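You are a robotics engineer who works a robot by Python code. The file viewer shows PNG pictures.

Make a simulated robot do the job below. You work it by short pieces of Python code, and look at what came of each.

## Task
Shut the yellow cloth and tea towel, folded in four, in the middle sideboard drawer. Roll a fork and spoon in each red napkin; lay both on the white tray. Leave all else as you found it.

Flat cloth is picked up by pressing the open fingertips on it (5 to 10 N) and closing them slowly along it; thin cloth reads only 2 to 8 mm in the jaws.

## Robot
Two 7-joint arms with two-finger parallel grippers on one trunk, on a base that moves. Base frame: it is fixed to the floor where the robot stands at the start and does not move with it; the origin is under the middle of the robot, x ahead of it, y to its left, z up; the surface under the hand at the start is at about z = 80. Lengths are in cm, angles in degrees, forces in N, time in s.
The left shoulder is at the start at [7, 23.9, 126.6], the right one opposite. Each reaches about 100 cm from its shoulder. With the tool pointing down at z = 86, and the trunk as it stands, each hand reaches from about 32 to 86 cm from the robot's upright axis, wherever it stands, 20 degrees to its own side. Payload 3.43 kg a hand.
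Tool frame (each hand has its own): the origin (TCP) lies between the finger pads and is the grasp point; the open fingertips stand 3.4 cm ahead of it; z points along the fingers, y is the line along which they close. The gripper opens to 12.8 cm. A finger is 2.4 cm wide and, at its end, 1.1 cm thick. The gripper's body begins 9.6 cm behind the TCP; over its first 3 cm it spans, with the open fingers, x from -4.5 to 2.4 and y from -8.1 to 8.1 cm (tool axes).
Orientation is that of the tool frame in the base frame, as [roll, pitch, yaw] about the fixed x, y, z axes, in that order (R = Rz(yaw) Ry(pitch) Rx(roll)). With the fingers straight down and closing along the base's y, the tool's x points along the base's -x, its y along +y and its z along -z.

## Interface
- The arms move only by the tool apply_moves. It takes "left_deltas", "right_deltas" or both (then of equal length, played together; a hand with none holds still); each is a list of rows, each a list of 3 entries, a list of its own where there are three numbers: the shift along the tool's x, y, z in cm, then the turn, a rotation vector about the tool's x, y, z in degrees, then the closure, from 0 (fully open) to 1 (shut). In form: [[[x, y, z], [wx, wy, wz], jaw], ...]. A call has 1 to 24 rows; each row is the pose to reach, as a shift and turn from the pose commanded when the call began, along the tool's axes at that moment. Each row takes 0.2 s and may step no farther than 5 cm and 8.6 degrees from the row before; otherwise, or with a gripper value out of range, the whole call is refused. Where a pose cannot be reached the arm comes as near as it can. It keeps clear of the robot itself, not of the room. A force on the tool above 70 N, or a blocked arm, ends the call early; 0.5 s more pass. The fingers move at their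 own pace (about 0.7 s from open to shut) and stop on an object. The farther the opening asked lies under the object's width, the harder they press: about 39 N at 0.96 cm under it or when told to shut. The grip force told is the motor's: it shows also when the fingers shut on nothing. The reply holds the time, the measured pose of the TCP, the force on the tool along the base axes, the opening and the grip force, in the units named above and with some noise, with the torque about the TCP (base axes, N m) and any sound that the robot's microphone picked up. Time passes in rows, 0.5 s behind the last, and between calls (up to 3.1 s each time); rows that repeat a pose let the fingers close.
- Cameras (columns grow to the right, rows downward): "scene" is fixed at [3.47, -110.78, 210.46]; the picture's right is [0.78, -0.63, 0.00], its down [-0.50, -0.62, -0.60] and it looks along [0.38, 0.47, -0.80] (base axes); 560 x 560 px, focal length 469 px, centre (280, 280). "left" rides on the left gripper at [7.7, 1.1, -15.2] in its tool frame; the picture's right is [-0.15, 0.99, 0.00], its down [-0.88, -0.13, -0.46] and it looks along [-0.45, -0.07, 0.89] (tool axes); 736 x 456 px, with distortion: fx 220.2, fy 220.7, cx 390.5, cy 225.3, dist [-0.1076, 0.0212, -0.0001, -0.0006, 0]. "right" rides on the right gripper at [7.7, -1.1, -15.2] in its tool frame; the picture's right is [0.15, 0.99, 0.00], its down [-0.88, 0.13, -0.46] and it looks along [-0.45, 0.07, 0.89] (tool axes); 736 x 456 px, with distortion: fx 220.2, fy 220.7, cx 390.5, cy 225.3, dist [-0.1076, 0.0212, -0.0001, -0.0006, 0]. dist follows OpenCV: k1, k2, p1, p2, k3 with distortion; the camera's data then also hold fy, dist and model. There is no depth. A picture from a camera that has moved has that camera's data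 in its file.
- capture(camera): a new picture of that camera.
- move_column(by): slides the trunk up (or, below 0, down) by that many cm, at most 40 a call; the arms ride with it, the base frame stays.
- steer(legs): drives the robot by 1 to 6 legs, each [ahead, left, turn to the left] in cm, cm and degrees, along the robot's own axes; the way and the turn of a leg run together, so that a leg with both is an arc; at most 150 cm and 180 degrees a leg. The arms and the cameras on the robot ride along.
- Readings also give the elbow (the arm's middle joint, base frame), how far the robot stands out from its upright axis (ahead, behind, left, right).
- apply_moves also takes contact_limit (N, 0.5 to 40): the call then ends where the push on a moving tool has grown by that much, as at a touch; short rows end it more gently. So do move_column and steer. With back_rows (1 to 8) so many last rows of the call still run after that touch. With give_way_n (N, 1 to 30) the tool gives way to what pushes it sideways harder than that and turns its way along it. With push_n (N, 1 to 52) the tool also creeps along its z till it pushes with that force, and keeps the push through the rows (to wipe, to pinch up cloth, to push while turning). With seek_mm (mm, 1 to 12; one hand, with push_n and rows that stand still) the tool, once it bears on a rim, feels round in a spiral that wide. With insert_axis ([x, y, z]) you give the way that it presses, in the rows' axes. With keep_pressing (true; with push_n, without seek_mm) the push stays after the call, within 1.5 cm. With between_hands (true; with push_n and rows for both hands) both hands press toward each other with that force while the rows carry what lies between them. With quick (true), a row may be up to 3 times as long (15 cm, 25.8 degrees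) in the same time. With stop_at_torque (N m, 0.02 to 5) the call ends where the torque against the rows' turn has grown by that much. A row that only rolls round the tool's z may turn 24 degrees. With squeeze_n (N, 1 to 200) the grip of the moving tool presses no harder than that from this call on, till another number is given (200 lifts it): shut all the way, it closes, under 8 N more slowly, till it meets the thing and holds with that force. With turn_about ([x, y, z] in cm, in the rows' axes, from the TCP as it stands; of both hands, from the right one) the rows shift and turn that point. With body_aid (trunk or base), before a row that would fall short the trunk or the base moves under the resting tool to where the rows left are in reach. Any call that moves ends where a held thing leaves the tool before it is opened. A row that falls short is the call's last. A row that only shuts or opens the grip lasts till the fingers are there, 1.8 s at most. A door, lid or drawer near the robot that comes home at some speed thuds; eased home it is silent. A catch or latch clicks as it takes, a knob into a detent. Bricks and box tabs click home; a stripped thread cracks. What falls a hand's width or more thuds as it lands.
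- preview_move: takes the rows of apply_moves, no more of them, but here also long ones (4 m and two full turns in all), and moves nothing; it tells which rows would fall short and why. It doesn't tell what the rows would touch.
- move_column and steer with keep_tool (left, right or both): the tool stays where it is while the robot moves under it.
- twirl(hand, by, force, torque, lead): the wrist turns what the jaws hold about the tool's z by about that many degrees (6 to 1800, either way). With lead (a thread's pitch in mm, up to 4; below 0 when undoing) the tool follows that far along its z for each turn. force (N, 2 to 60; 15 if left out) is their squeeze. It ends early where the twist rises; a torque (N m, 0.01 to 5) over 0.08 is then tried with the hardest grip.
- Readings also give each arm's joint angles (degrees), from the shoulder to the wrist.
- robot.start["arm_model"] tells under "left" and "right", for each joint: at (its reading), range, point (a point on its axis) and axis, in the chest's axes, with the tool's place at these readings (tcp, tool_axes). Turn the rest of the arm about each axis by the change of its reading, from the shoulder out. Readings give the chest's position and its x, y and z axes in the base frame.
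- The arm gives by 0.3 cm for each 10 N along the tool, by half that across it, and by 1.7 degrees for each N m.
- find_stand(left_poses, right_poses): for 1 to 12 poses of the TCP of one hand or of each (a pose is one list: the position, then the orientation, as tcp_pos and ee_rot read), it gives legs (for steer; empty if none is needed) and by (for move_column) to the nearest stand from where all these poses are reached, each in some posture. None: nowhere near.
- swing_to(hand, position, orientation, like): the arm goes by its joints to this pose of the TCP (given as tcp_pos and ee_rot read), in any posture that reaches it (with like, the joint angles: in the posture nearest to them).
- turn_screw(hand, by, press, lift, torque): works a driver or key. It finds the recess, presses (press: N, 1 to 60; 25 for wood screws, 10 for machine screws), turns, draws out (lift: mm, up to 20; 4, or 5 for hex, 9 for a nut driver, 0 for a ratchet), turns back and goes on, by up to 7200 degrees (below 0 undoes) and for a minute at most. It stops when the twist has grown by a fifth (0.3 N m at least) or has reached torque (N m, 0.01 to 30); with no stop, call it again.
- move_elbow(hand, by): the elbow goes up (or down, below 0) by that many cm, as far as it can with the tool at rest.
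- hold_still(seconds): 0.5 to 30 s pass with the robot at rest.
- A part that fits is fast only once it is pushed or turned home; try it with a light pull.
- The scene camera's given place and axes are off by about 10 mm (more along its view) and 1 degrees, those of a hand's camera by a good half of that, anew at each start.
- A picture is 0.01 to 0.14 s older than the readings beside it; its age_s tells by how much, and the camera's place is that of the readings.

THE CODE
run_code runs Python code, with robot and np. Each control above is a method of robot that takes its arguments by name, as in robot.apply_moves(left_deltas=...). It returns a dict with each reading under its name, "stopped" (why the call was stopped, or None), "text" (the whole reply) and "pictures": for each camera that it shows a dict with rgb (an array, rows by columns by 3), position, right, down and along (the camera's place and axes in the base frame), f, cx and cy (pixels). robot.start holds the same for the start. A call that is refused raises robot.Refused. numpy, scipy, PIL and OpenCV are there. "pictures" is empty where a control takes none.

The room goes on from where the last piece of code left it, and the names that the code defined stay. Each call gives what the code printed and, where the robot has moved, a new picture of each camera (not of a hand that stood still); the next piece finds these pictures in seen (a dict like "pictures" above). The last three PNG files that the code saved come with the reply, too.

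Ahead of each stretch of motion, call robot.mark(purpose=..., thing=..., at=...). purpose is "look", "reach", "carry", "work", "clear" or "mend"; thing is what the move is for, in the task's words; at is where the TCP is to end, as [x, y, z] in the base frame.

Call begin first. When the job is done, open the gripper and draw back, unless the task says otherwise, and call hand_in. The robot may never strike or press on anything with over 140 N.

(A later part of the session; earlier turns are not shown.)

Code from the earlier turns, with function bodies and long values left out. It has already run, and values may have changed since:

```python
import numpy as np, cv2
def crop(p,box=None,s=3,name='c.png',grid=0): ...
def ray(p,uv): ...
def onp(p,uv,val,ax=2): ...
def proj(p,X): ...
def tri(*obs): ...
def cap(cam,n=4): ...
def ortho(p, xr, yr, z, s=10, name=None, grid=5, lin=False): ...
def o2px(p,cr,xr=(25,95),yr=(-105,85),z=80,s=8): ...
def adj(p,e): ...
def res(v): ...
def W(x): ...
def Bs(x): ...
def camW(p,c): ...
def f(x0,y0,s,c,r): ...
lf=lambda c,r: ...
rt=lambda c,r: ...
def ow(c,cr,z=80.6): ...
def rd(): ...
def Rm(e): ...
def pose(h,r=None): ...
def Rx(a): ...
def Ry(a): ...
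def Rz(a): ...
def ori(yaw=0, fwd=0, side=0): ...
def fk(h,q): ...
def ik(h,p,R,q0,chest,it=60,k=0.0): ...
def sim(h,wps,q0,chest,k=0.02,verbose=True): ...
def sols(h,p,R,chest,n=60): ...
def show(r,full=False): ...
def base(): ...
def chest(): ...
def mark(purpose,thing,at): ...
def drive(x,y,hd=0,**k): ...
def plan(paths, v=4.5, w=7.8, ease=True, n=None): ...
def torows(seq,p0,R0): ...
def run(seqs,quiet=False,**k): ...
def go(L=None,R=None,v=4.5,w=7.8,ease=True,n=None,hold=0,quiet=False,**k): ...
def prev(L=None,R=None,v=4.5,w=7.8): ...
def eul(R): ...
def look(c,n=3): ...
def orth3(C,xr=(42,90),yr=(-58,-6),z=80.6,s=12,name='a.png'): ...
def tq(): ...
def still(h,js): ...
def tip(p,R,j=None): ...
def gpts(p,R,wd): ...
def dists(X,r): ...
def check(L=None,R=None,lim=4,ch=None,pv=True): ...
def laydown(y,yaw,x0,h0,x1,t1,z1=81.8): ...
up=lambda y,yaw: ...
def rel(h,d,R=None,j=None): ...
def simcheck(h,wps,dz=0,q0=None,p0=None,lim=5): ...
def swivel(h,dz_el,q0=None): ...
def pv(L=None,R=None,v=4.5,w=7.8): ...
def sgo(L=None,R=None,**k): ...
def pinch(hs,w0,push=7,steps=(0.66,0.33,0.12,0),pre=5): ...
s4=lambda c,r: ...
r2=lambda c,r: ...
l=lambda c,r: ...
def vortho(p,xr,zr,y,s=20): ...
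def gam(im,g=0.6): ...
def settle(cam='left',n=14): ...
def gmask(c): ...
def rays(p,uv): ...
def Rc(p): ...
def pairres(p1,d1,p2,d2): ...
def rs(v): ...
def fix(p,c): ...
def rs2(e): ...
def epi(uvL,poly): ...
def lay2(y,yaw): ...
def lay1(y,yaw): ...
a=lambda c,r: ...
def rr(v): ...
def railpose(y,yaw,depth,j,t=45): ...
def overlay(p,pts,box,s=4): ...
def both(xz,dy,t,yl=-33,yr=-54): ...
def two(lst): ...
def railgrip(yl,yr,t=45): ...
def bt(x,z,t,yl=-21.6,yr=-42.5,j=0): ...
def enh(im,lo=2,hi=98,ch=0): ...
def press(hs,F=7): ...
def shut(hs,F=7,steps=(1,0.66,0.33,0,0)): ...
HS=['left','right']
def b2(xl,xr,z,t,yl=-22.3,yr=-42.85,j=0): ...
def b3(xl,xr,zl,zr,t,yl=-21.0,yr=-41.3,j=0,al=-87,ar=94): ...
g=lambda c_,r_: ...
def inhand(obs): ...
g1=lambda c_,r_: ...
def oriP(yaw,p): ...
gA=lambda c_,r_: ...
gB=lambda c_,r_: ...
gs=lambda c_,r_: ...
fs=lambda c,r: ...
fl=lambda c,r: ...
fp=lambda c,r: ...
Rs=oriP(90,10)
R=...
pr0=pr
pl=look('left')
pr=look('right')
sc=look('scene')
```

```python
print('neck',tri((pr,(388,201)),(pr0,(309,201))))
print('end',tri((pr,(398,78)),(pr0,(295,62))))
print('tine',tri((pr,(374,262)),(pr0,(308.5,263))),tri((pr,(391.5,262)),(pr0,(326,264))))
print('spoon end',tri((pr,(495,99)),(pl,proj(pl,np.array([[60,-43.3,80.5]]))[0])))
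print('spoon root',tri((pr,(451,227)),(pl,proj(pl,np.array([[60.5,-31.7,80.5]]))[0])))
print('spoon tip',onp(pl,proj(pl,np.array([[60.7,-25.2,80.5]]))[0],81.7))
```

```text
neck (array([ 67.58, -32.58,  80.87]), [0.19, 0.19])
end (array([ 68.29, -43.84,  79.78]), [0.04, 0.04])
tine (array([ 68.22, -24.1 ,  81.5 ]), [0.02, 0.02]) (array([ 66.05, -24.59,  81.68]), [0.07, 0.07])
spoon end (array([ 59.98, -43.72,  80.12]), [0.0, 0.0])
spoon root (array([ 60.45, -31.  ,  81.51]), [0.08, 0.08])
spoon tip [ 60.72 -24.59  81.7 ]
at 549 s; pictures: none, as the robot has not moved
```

```python
Rf=oriP(93,10)
mark('mend','fork',tip((67.72,-33.7,80.75),Rf)[0])
go(None,[tip((67.72,-33.7,80.75),Rf,2.0)],v=2,quiet=True)
run({'right':still('right',[0,0])})
Rf=oriP(88,10)
mark('mend','fork',tip((60.35,-33.8,82),Rf)[0])
go(None,[tip((67.5,-33.7,84.3),oriP(93,10),0),tip((63.5,-33.8,85.3),oriP(90,10),0),tip((60.35,-33.8,83.6),Rf,0)],v=2.5)
pl=look('left'); pr=look('right'); sc=look('scene')
orth3({'l':pl,'r':pr,'s':sc},(44,78),(-56,-14),80.5,14,'c.png'); crop(pr,(270,20,520,300),4,'a.png',grid=10)
```

```text
t 550.4 stopped: None
  l [ 60.02 -18.96  97.32] z [-0.   -0.14 -0.99] y [ 1. -0. -0.] F [ 0.9 -0.7  1. ] w 4.93 gf 0.0 q [  91   32 -110  106   87  -63  -17] elb [ 48.  14. 132.]
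  r [ 67.71 -34.29  84.06] z [-0.    0.17 -0.99] y [-1.   -0.05 -0.01] F [ 0.3 -0.2  0.9] w 0.61 gf 39.2 q [ 59  19 -78  78  67 -77 -36] elb [ 47. -65. 112.]
  | right joints allow a turn about the tool's z of: [250.0, -140.0]
t 552.4 stopped: None
  l [ 60.02 -18.97  97.32] z [-0.   -0.14 -0.99] y [ 1. -0. -0.] F [ 1.  -0.6  0.9] w 4.93 gf 0.0 q [  91   32 -110  106   87  -63  -17] elb [ 48.  14. 132.]
  r [ 60.36 -34.41  86.98] z [-0.    0.18 -0.98] y [-1.    0.03  0.01] F [ 0.5 -0.6 -0.1] w 0.61 gf 39.1 q [ 57  25 -77  97  64 -82 -20] elb [ 45. -69. 111.]
  | right joints allow a turn about the tool's z of: [220.0, -160.0]
at 552 s; pictures: scene, right, c.png, a.png
```

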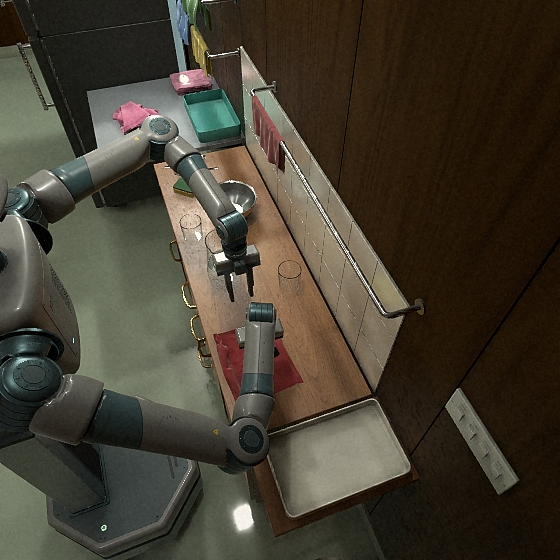

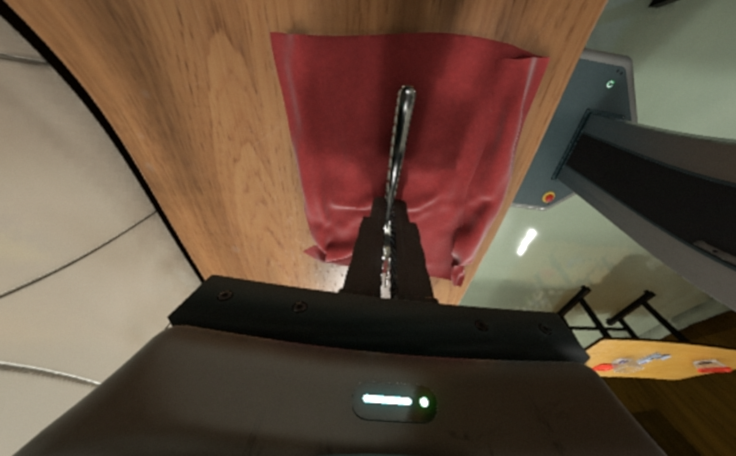

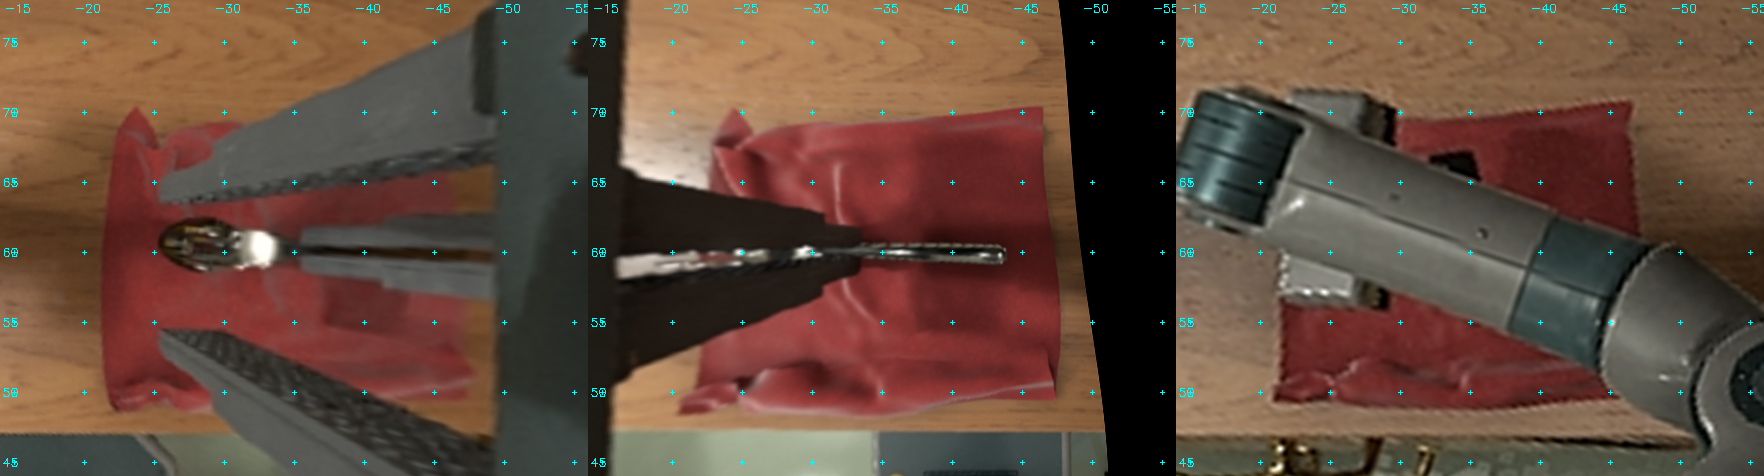

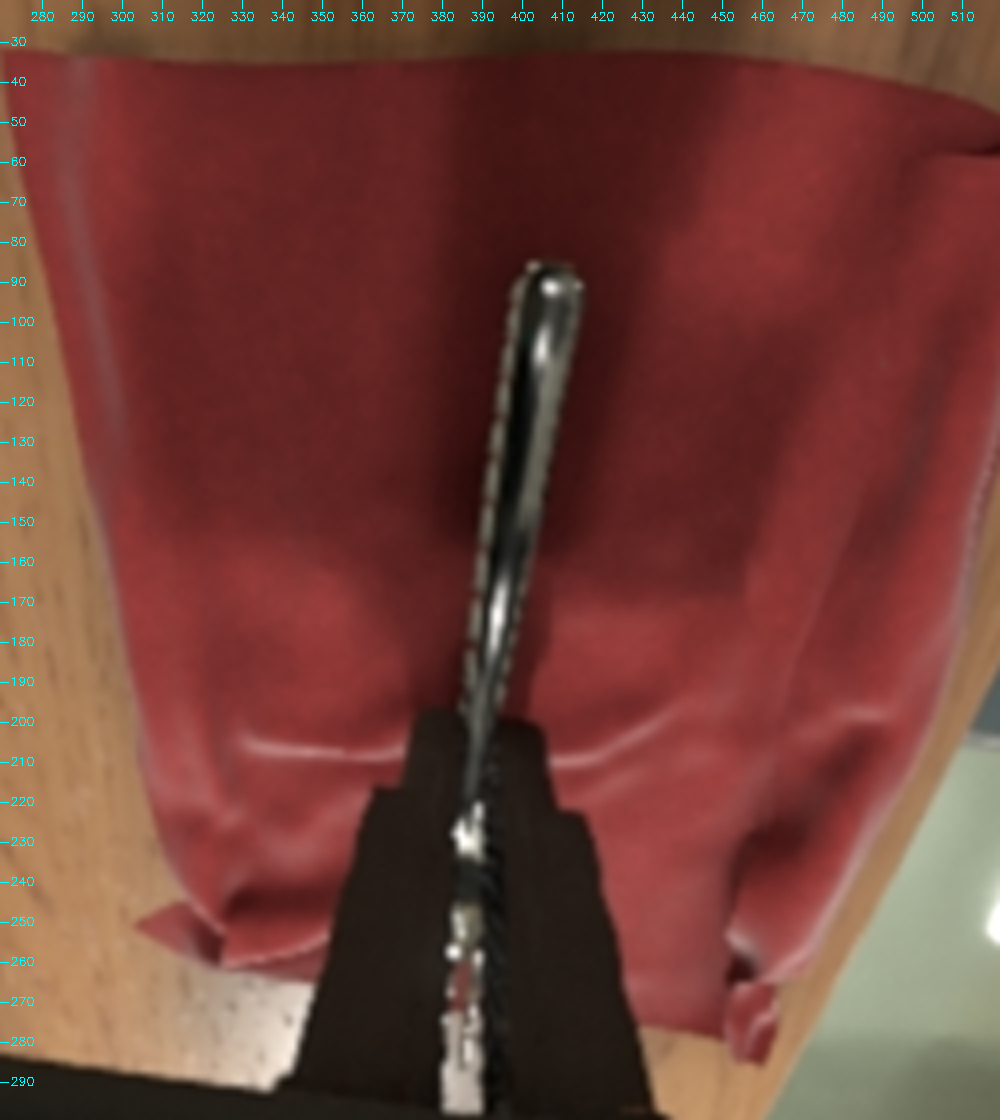

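```python
go(None,[tip((60.35,-33.8,81.6),Rf,0)],n=6,contact_limit=3)
mark('mend','red napkin',(68.7,-43.8,87))
run({'right':still('right',[2.2])},quiet=True)
p,_=pose('right')
L=[(pose('left')[0],None,5),tip((65,-21,89),ori(-90,0,-4),4),((68.6,-23.3,88),ori(-90),3.2)]
R=[(p+[0,-0.6,3.2],Rf,2.2),tip((65,-40,86),oriP(90,5),2.4),((68.7,-43.8,87),ori(90),2.4)]
go(L,R,v=3.5)
pl=look('left'); pr=look('right'); sc=look('scene')
orth3({'l':pl,'r':pr,'s':sc},(44,78),(-56,-14),80.5,14,'c.png'); crop(pl,(240,120,460,310),5,'a.png',grid=10); crop(pr,(330,120,560,310),5,'b.png',grid=10)
```

```text
t 554.0 stopped: None
  l [ 60.   -18.98  97.34] z [-0.   -0.14 -0.99] y [ 1. -0. -0.] F [ 0.9 -0.5  1.2] w 4.93 gf 0.0 q [  91   32 -110  106   87  -63  -17] elb [ 48.  14. 132.]
  r [ 60.34 -34.35  85.07] z [ 0.01  0.18 -0.98] y [-1.    0.04 -0.  ] F [-0.  -0.2  2. ] w 0.61 gf 38.8 q [ 56  24 -78  95  62 -80 -20] elb [ 45. -69. 110.]
  | right joints allow a turn about the tool's z of: [240.0, -160.0]
t 557.3 stopped: None
  l [ 68.66 -23.28  88.05] z [ 0. -0. -1.] y [ 1. -0.  0.] F [-0.3 -0.7  0.1] w 3.14 gf 0.0 q [  83   16 -113   78   88  -64  -27] elb [ 52.   3. 126.]
  r [ 68.82 -43.75  87.01] z [-0. -0. -1.] y [-1. -0.  0.] F [-0.1 -0.8  0. ] w 2.5 gf 0.1 q [ 63  25 -79  81  66 -85 -35] elb [ 47. -70. 115.]
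  | left joints allow a turn about the tool's z of: [140.0, -200.0]
  | right joints allow a turn about the tool's z of: [260.0, -140.0]
at 557 s; pictures: scene, right, left, c.png, a.png, b.png
```

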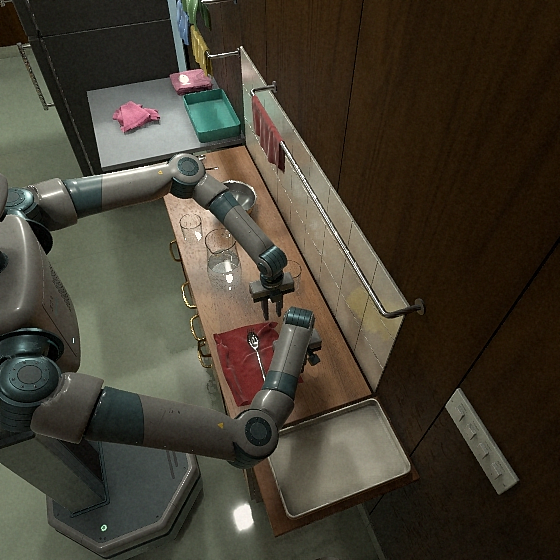

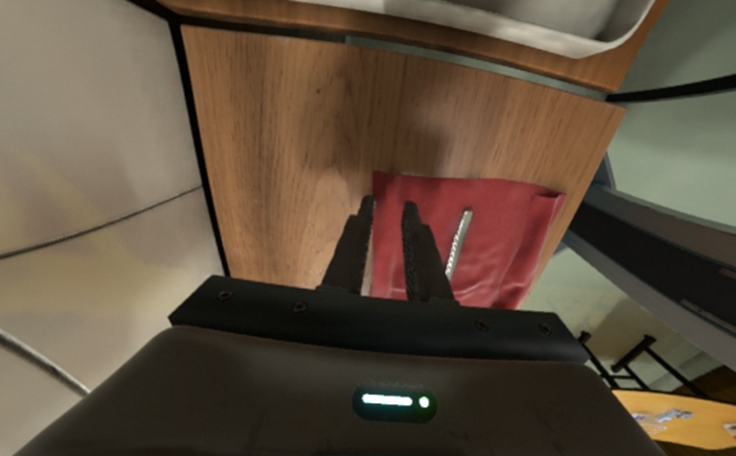

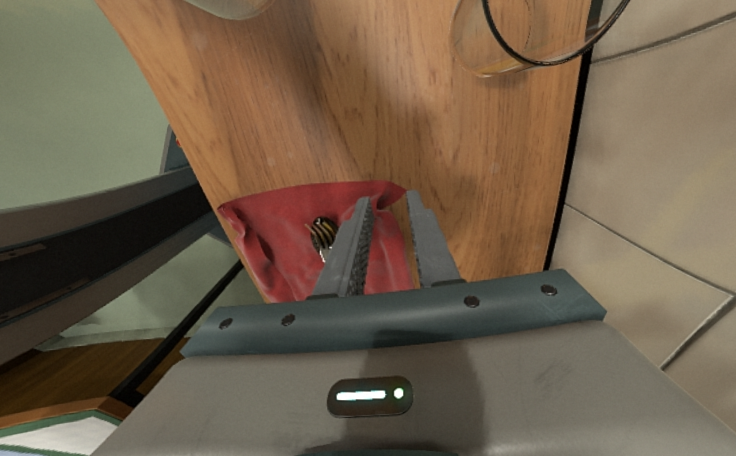

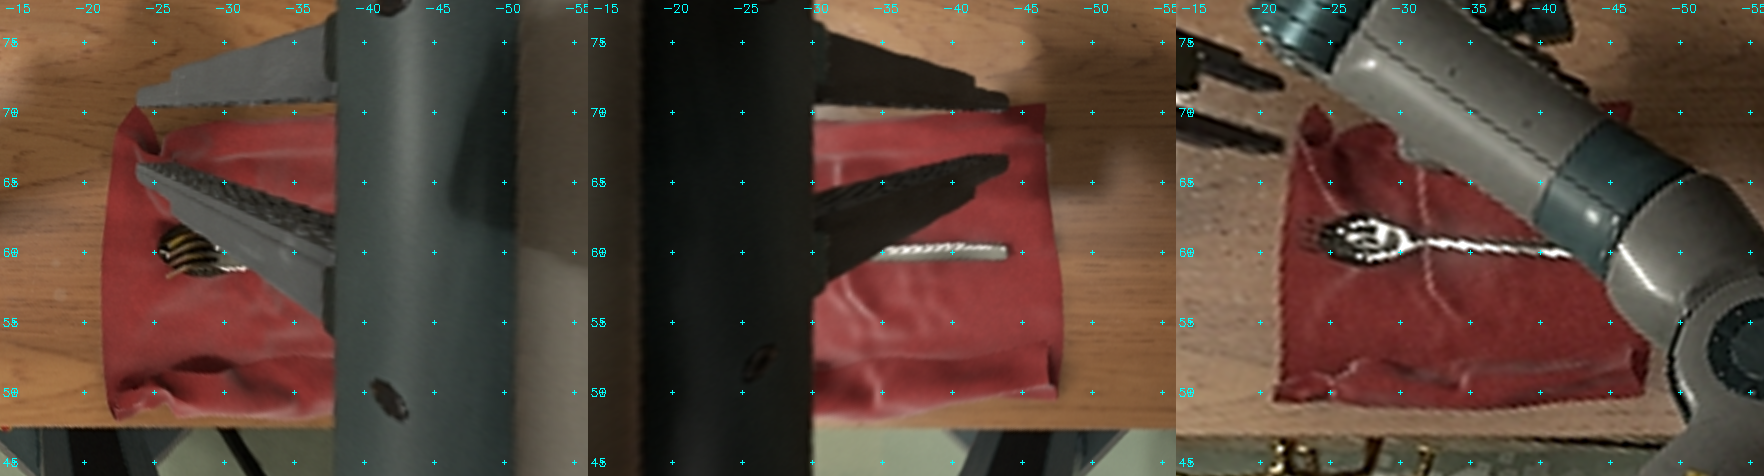

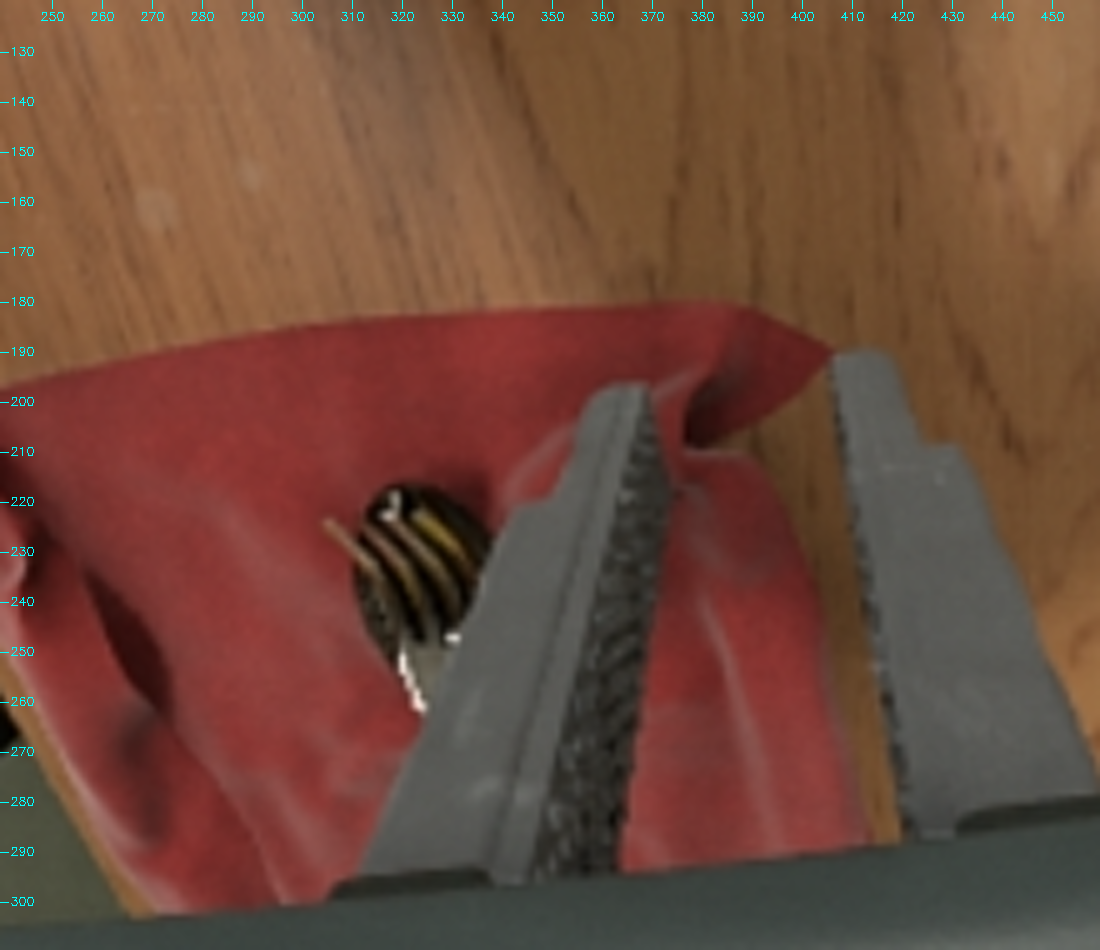

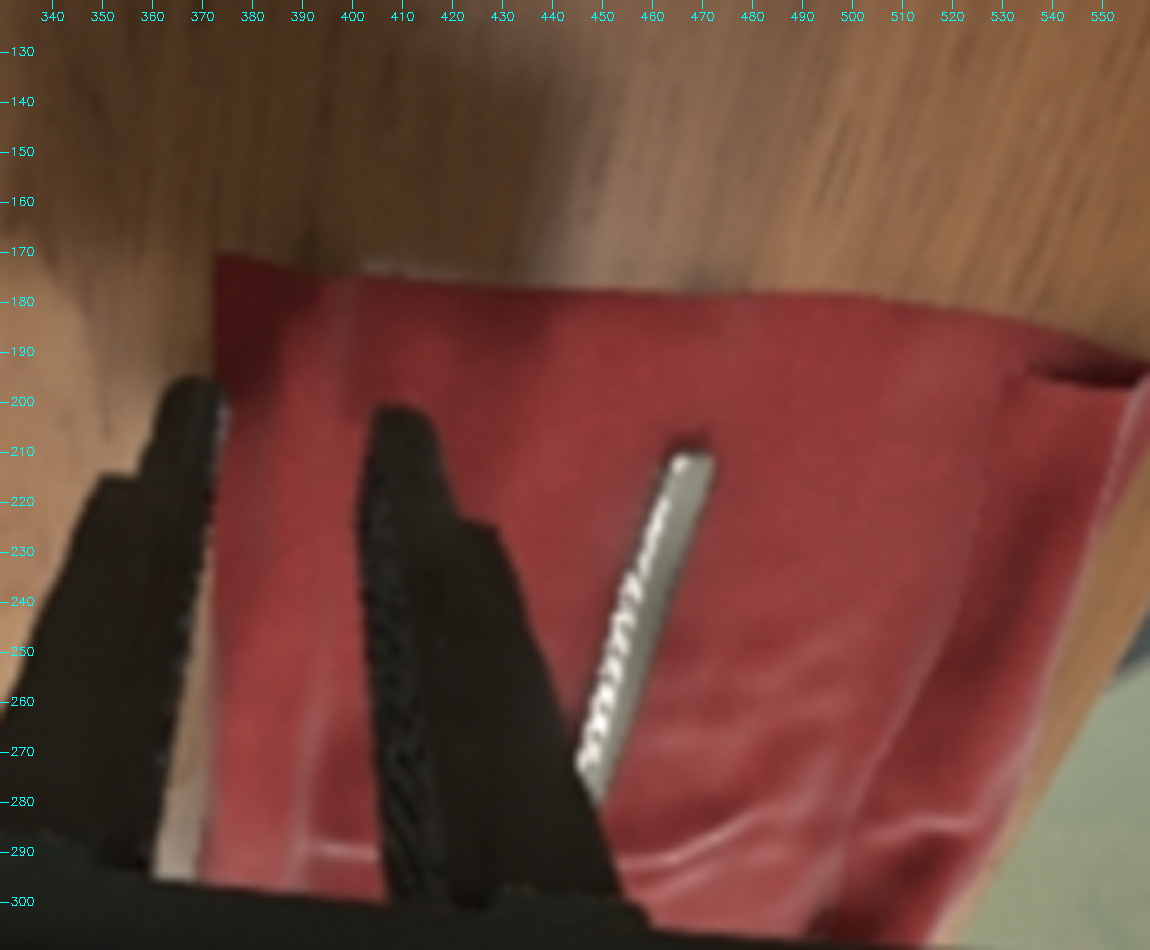

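```python
mark('mend','red napkin',(68.2,-23.9,83.5))
go([((68.2,-23.9,83.75),ori(-90),2.6)],[((68.7,-43.9,83.9),ori(90),2.4)],v=2,quiet=True)
press(HS); shut(HS)
pl=look('left'); pr=look('right')
crop(pl,(240,120,460,310),5,'a.png',grid=10); crop(pr,(330,120,560,310),5,'b.png',grid=10)
```

```text
press [np.float64(83.49), np.float64(83.72)] [6.8 7.1]
t 564.3 stopped: None
  l [ 68.12 -23.95  83.51] z [ 0. -0. -1.] y [1. 0. 0.] F [-1.1 -0.7  7.1] w 0.16 gf 25.3 q [  78   14 -113   74   85  -62  -27] elb [ 51.   1. 123.]
  r [ 68.75 -43.85  83.73] z [ 0.  0. -1.] y [-1. -0. -0.] F [-0.1 -0.8  6.2] w 0.19 gf 21.8 q [ 61  24 -80  78  64 -82 -36] elb [ 46. -69. 114.]
  | left joints allow a turn about the tool's z of: [140.0, -200.0]
  | right joints allow a turn about the tool's z of: [260.0, -140.0]
at 564 s; pictures: scene, right, left, a.png, b.png
```

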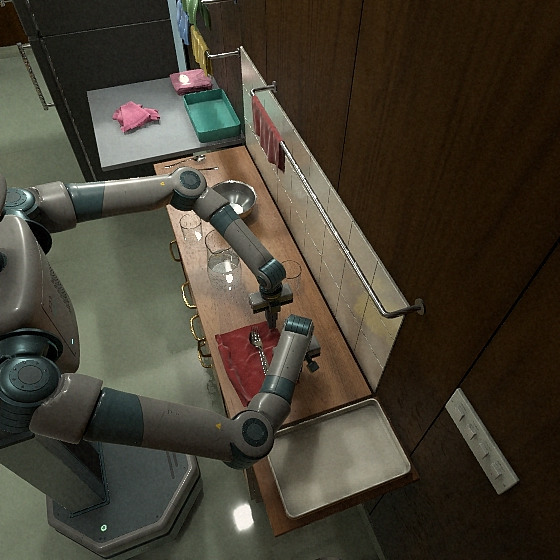

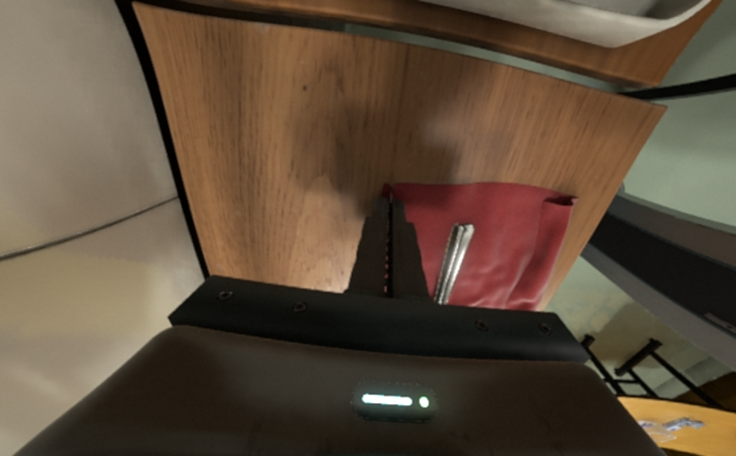

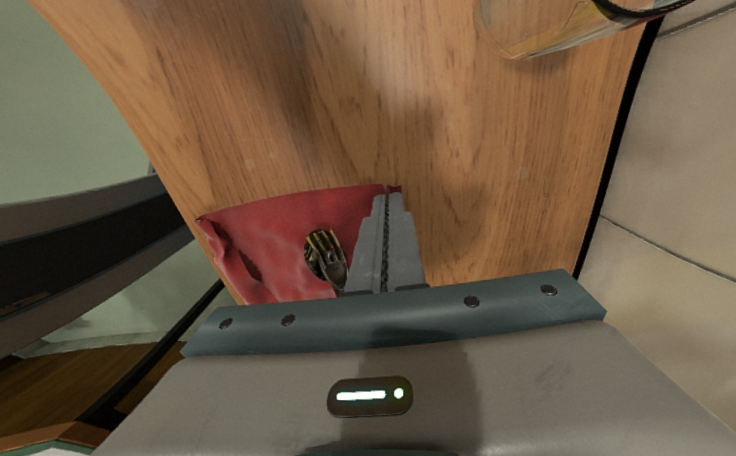

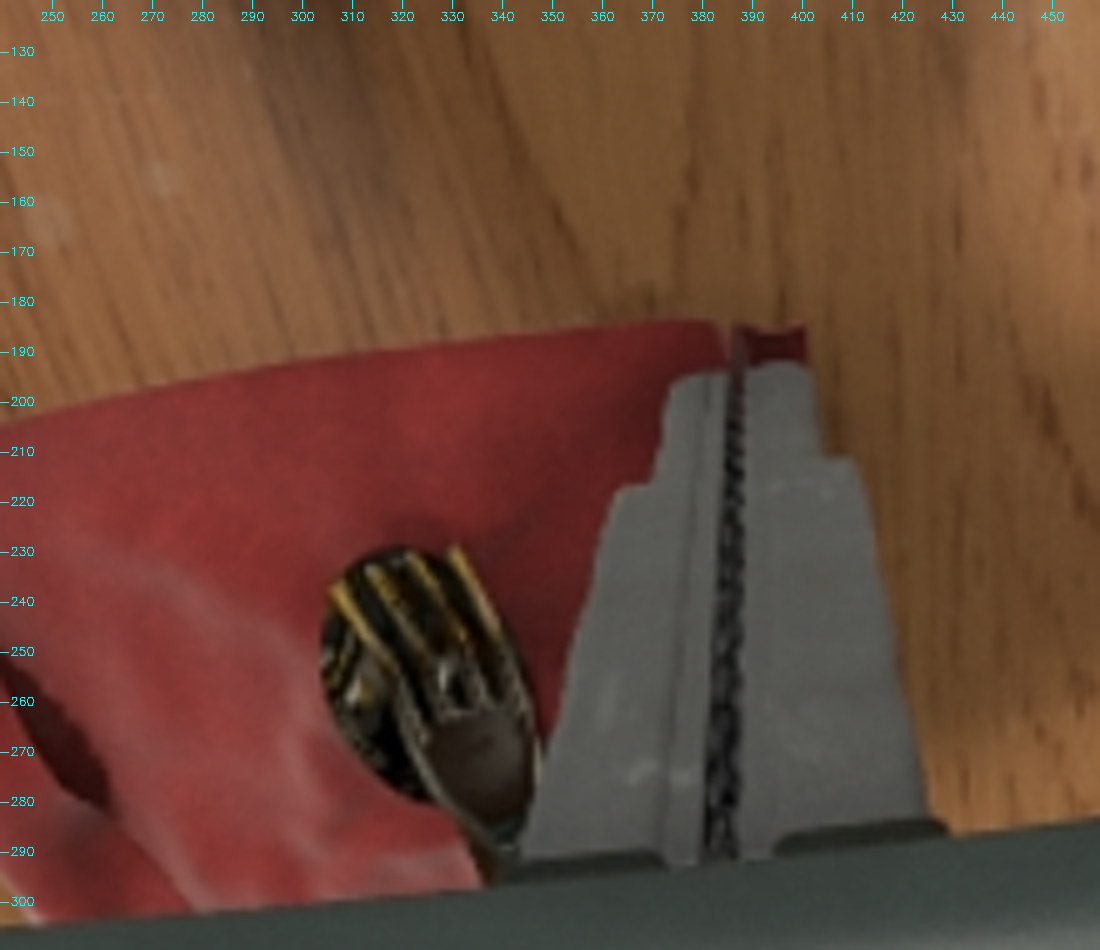

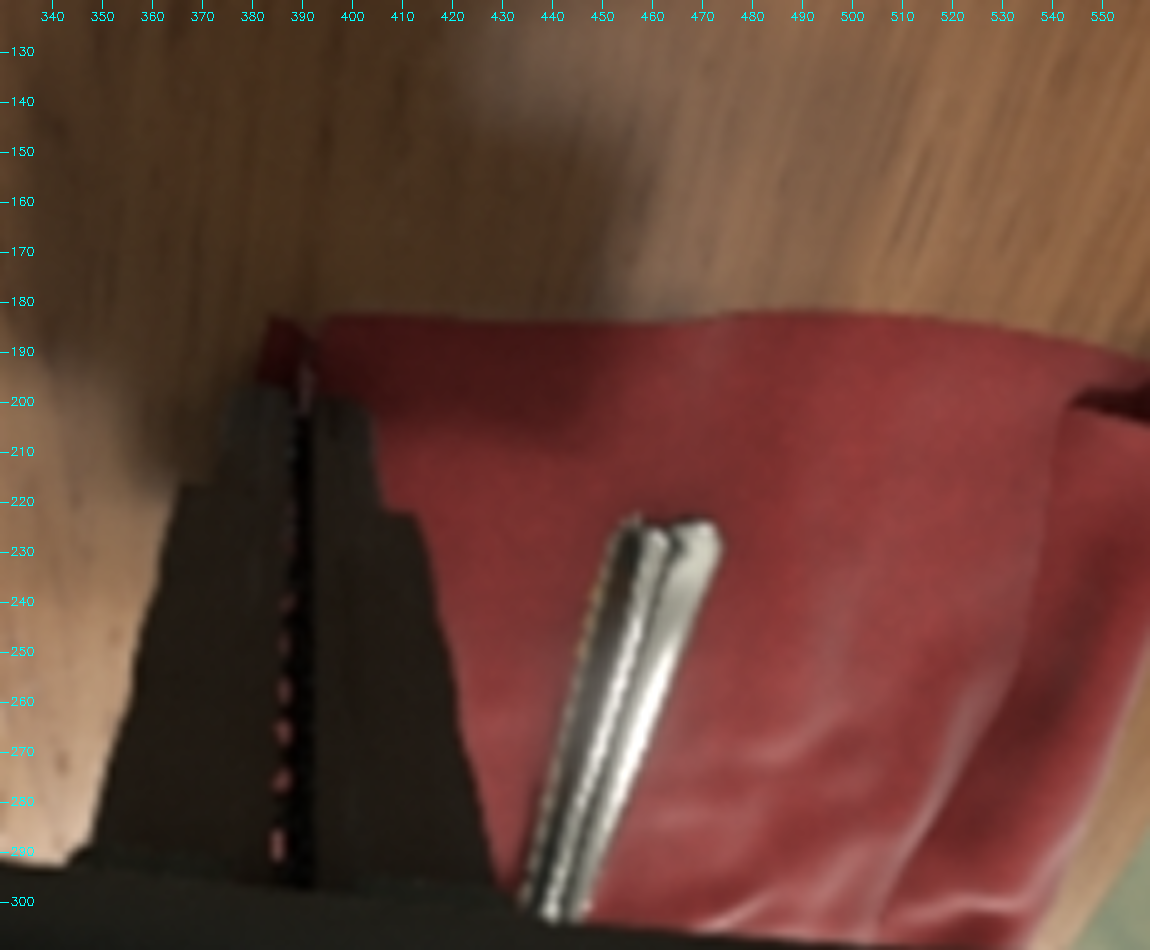

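```python
print('bowl',onp(pl,(304,250),81.7).round(1),onp(pl,(320,229),81.8).round(1),'tines',onp(pl,(306,237),82.6).round(1),onp(pl,(331,229),82.6).round(1),'fork edge',onp(pl,(347,275),81.8).round(1))
print('handles',onp(pr,(457,224),80.6).round(1),onp(pr,(470,225),80.5).round(1),onp(pr,(440,300),81.4).round(1))
def bA(xl,zl,xr,zr,t,j=0,yl=-23.9,yr=-43.85): return tip((xl,yl,zl),ori(-90,t),j),tip((xr,yr,zr),ori(90,t),j)
L,R=two([bA(68.1,82.5,68.3,82.7,5),bA(65.8,86,65.8,86,18),bA(62,86.8,61.8,87,32),bA(59,85,58.7,84.8,44),bA(57.8,82.7,57.6,82.3,50)])
check(L,R)
```

```text
bowl [ 59.7 -26.7  81.7] [ 61.9 -24.7  81.8] tines [ 60.8 -24.9  82.6] [ 63.2 -24.4  82.6] fork edge [ 63.  -30.1  81.8]
handles [ 62.1 -43.7  80.6] [ 60.8 -43.8  80.5] [ 61.6 -34.9  81.4]
left ikerr 0.0 q [  71.   15. -130.  118.    6.  -92.   38.] elb [ 49.   3. 117.] {'top': (1.0, '1/14')}
right ikerr 0.0 q [ 43.  36. -96. 122. -10. -87.   6.] elb [ 36. -77. 106.] {'top': (1.2, '1/14')}
8 rows: every row is in reach
at 564 s; pictures: scene
```

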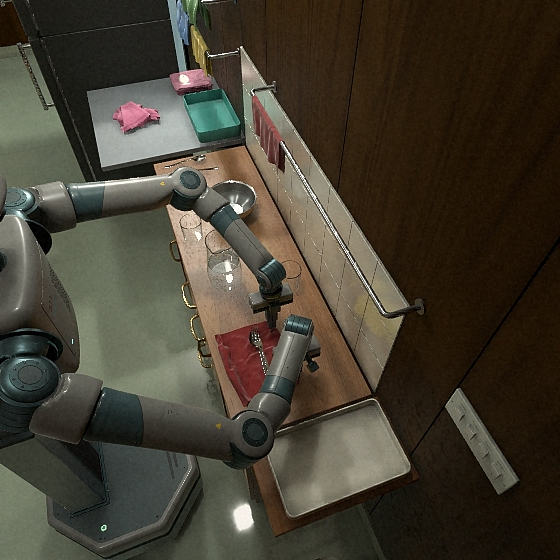

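```python
L,R=two([bA(68.0,82.2,68.3,82.4,5),bA(65.8,85.3,65.9,85.4,18),bA(62.5,86.2,62.3,86.3,32),bA(59.5,84.9,59.2,84.7,44),bA(58.0,82.8,57.8,82.3,50)])
mark('mend','red napkin',L[-1][0])
go(L,R,v=1.8)
settle('left')
pl=look('left'); pr=look('right'); sc=look('scene')
crop(pl,(330,110,530,310),5,'a.png',grid=10); crop(pr,(250,110,450,310),5,'b.png',grid=10); crop(sc,(205,305,315,415),9,'c.png')
```

```text
t 567.4 stopped: None
  l [ 55.38 -23.87  84.75] z [ 0.77  0.01 -0.64] y [ 0.64 -0.    0.77] F [2.  0.1 1.4] w 0.16 gf 25.2 q [  69   16 -128  118    5  -93   36] elb [ 48.   4. 116.]
  r [ 55.1  -43.8   84.17] z [ 0.77 -0.01 -0.64] y [-0.64 -0.   -0.77] F [-0.6 -1.3  1.3] w 0.22 gf 22.1 q [ 42  36 -95 122 -11 -88   5] elb [ 35. -77. 106.]
  | left joints allow a turn about the tool's z of: [230.0, -240.0]
  | right joints allow a turn about the tool's z of: [250.0, -220.0]
settle 0 0 None
at 568 s; pictures: scene, right, left, a.png, b.png, c.png
```

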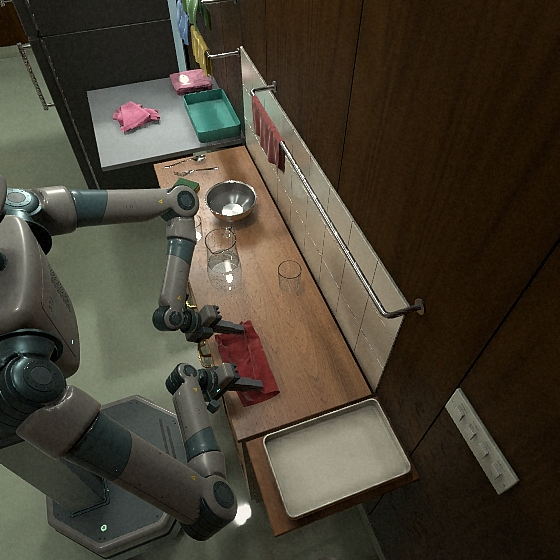

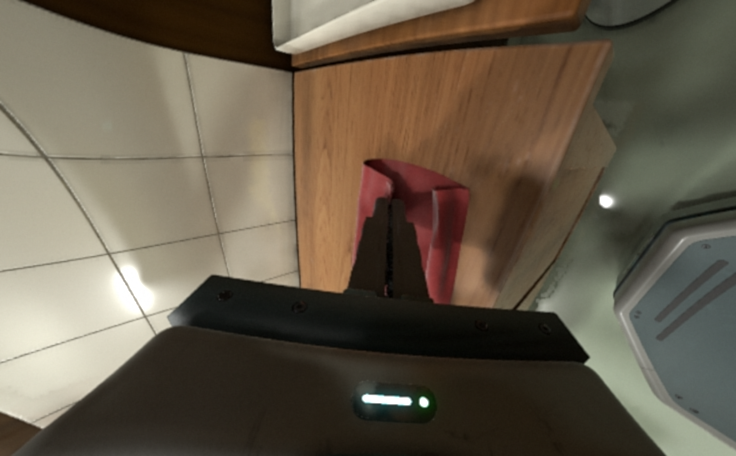

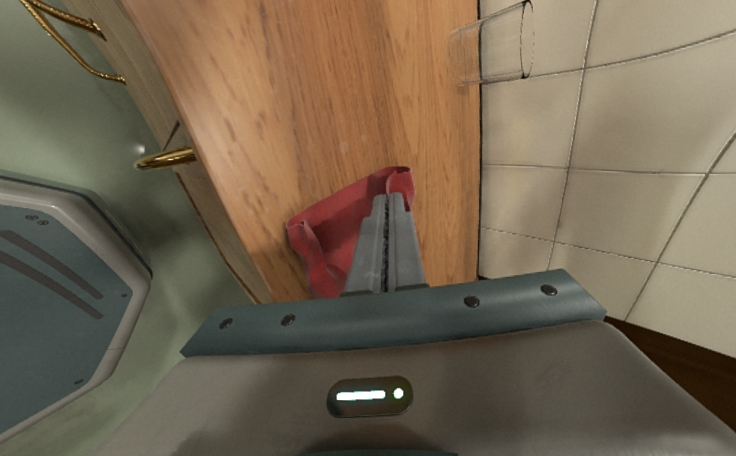

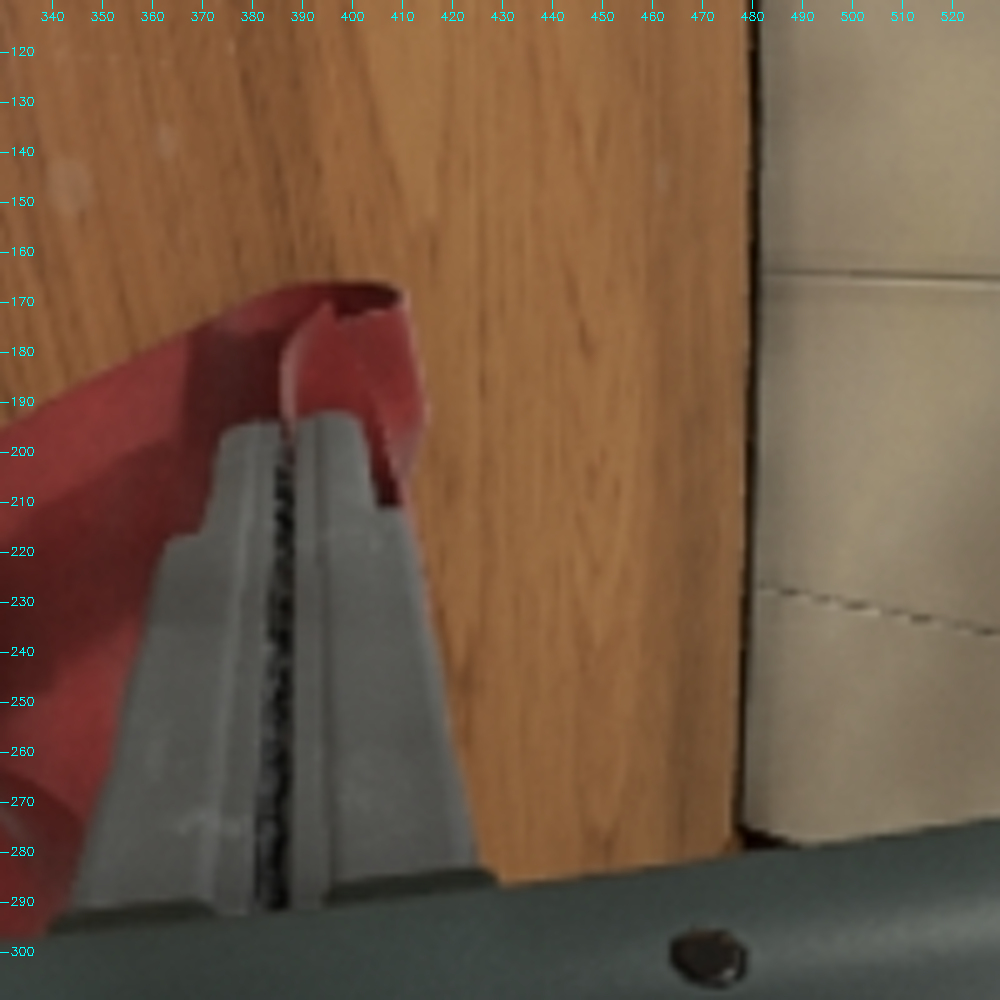

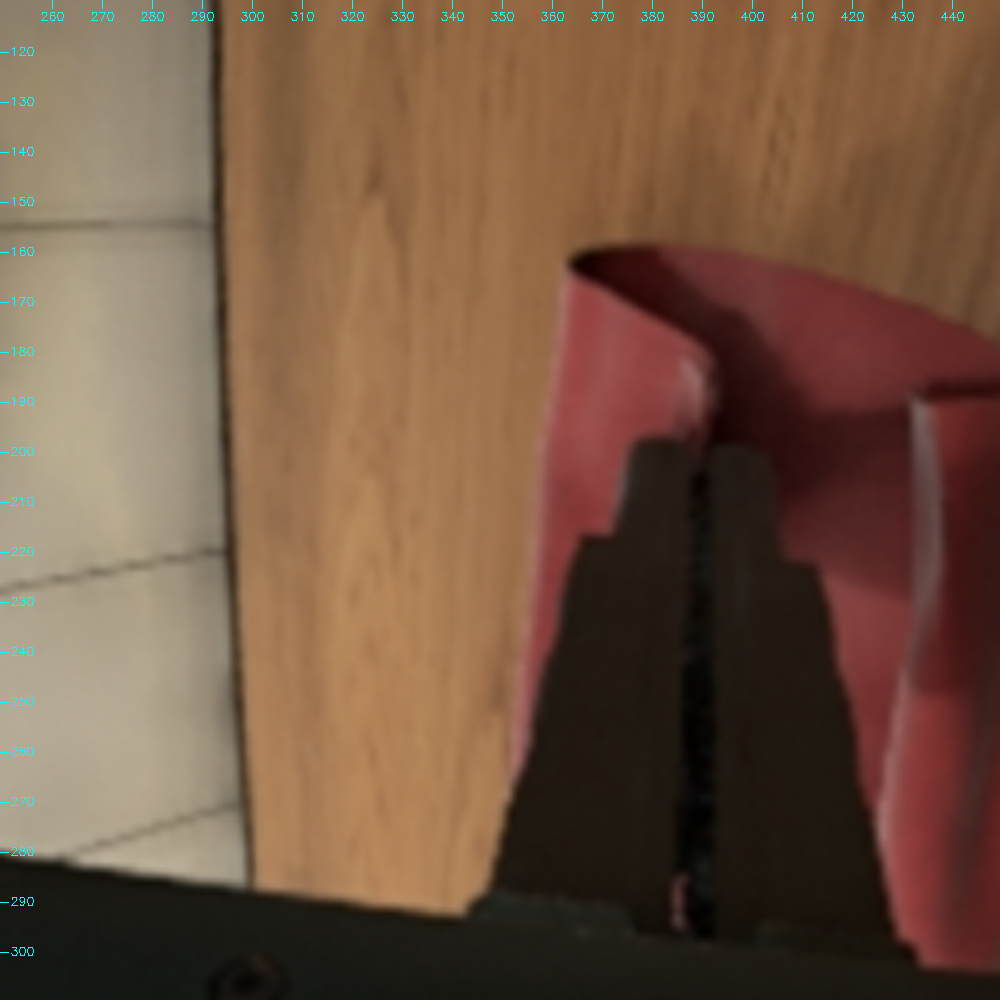

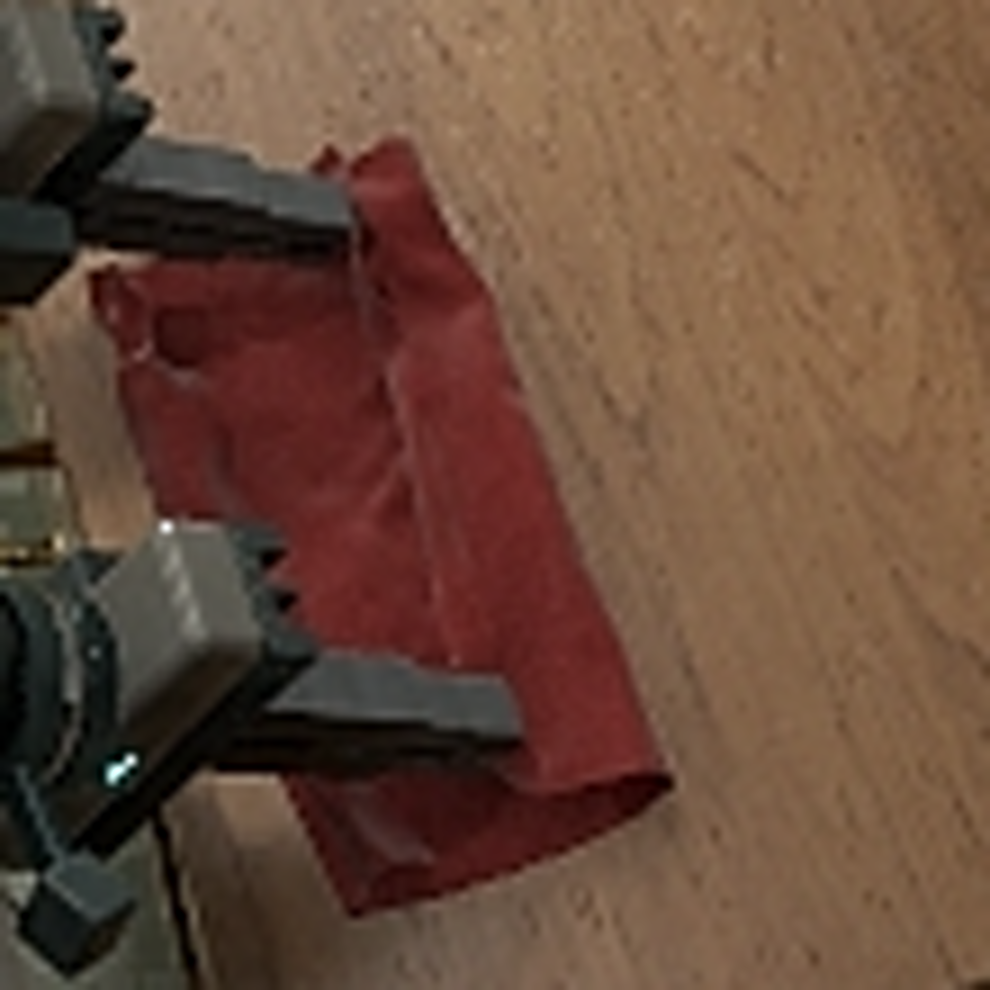

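```python
fs=lambda c,r:f(205,305,9,c,r)
print('far fold R',tri((pr,(363.5,162)),(sc,fs(672,778))))
print('far fold L',tri((pl,(410,168)),(sc,fs(405,140))))
print('hem free corner R',tri((pr,(432.5,188)),(sc,fs(432,860))))
print('hem fold R',tri((pr,(469,188)),(sc,fs(355,914))))
print('B corner L',tri((pl,(286,223)),(sc,fs(92,275))))
crop(pl,(270,190,370,310),9,'a.png',grid=10); crop(pr,(400,160,500,310),8,'b.png',grid=10)
orth3({'l':pl,'r':pr,'s':sc},(44,68),(-52,-18),80.8,18,'c.png')
```

```text
far fold R (array([ 62.76, -47.29,  81.53]), [0.09, 0.09])
far fold L (array([ 61.74, -21.49,  82.75]), [0.18, 0.18])
hem free corner R (array([ 54.56, -47.02,  80.37]), [0.06, 0.06])
hem fold R (array([ 51.61, -47.95,  80.19]), [0.13, 0.13])
B corner L (array([ 49.65, -21.96,  80.88]), [0.2, 0.2])
at 568 s; pictures: a.png, b.png, c.png
```

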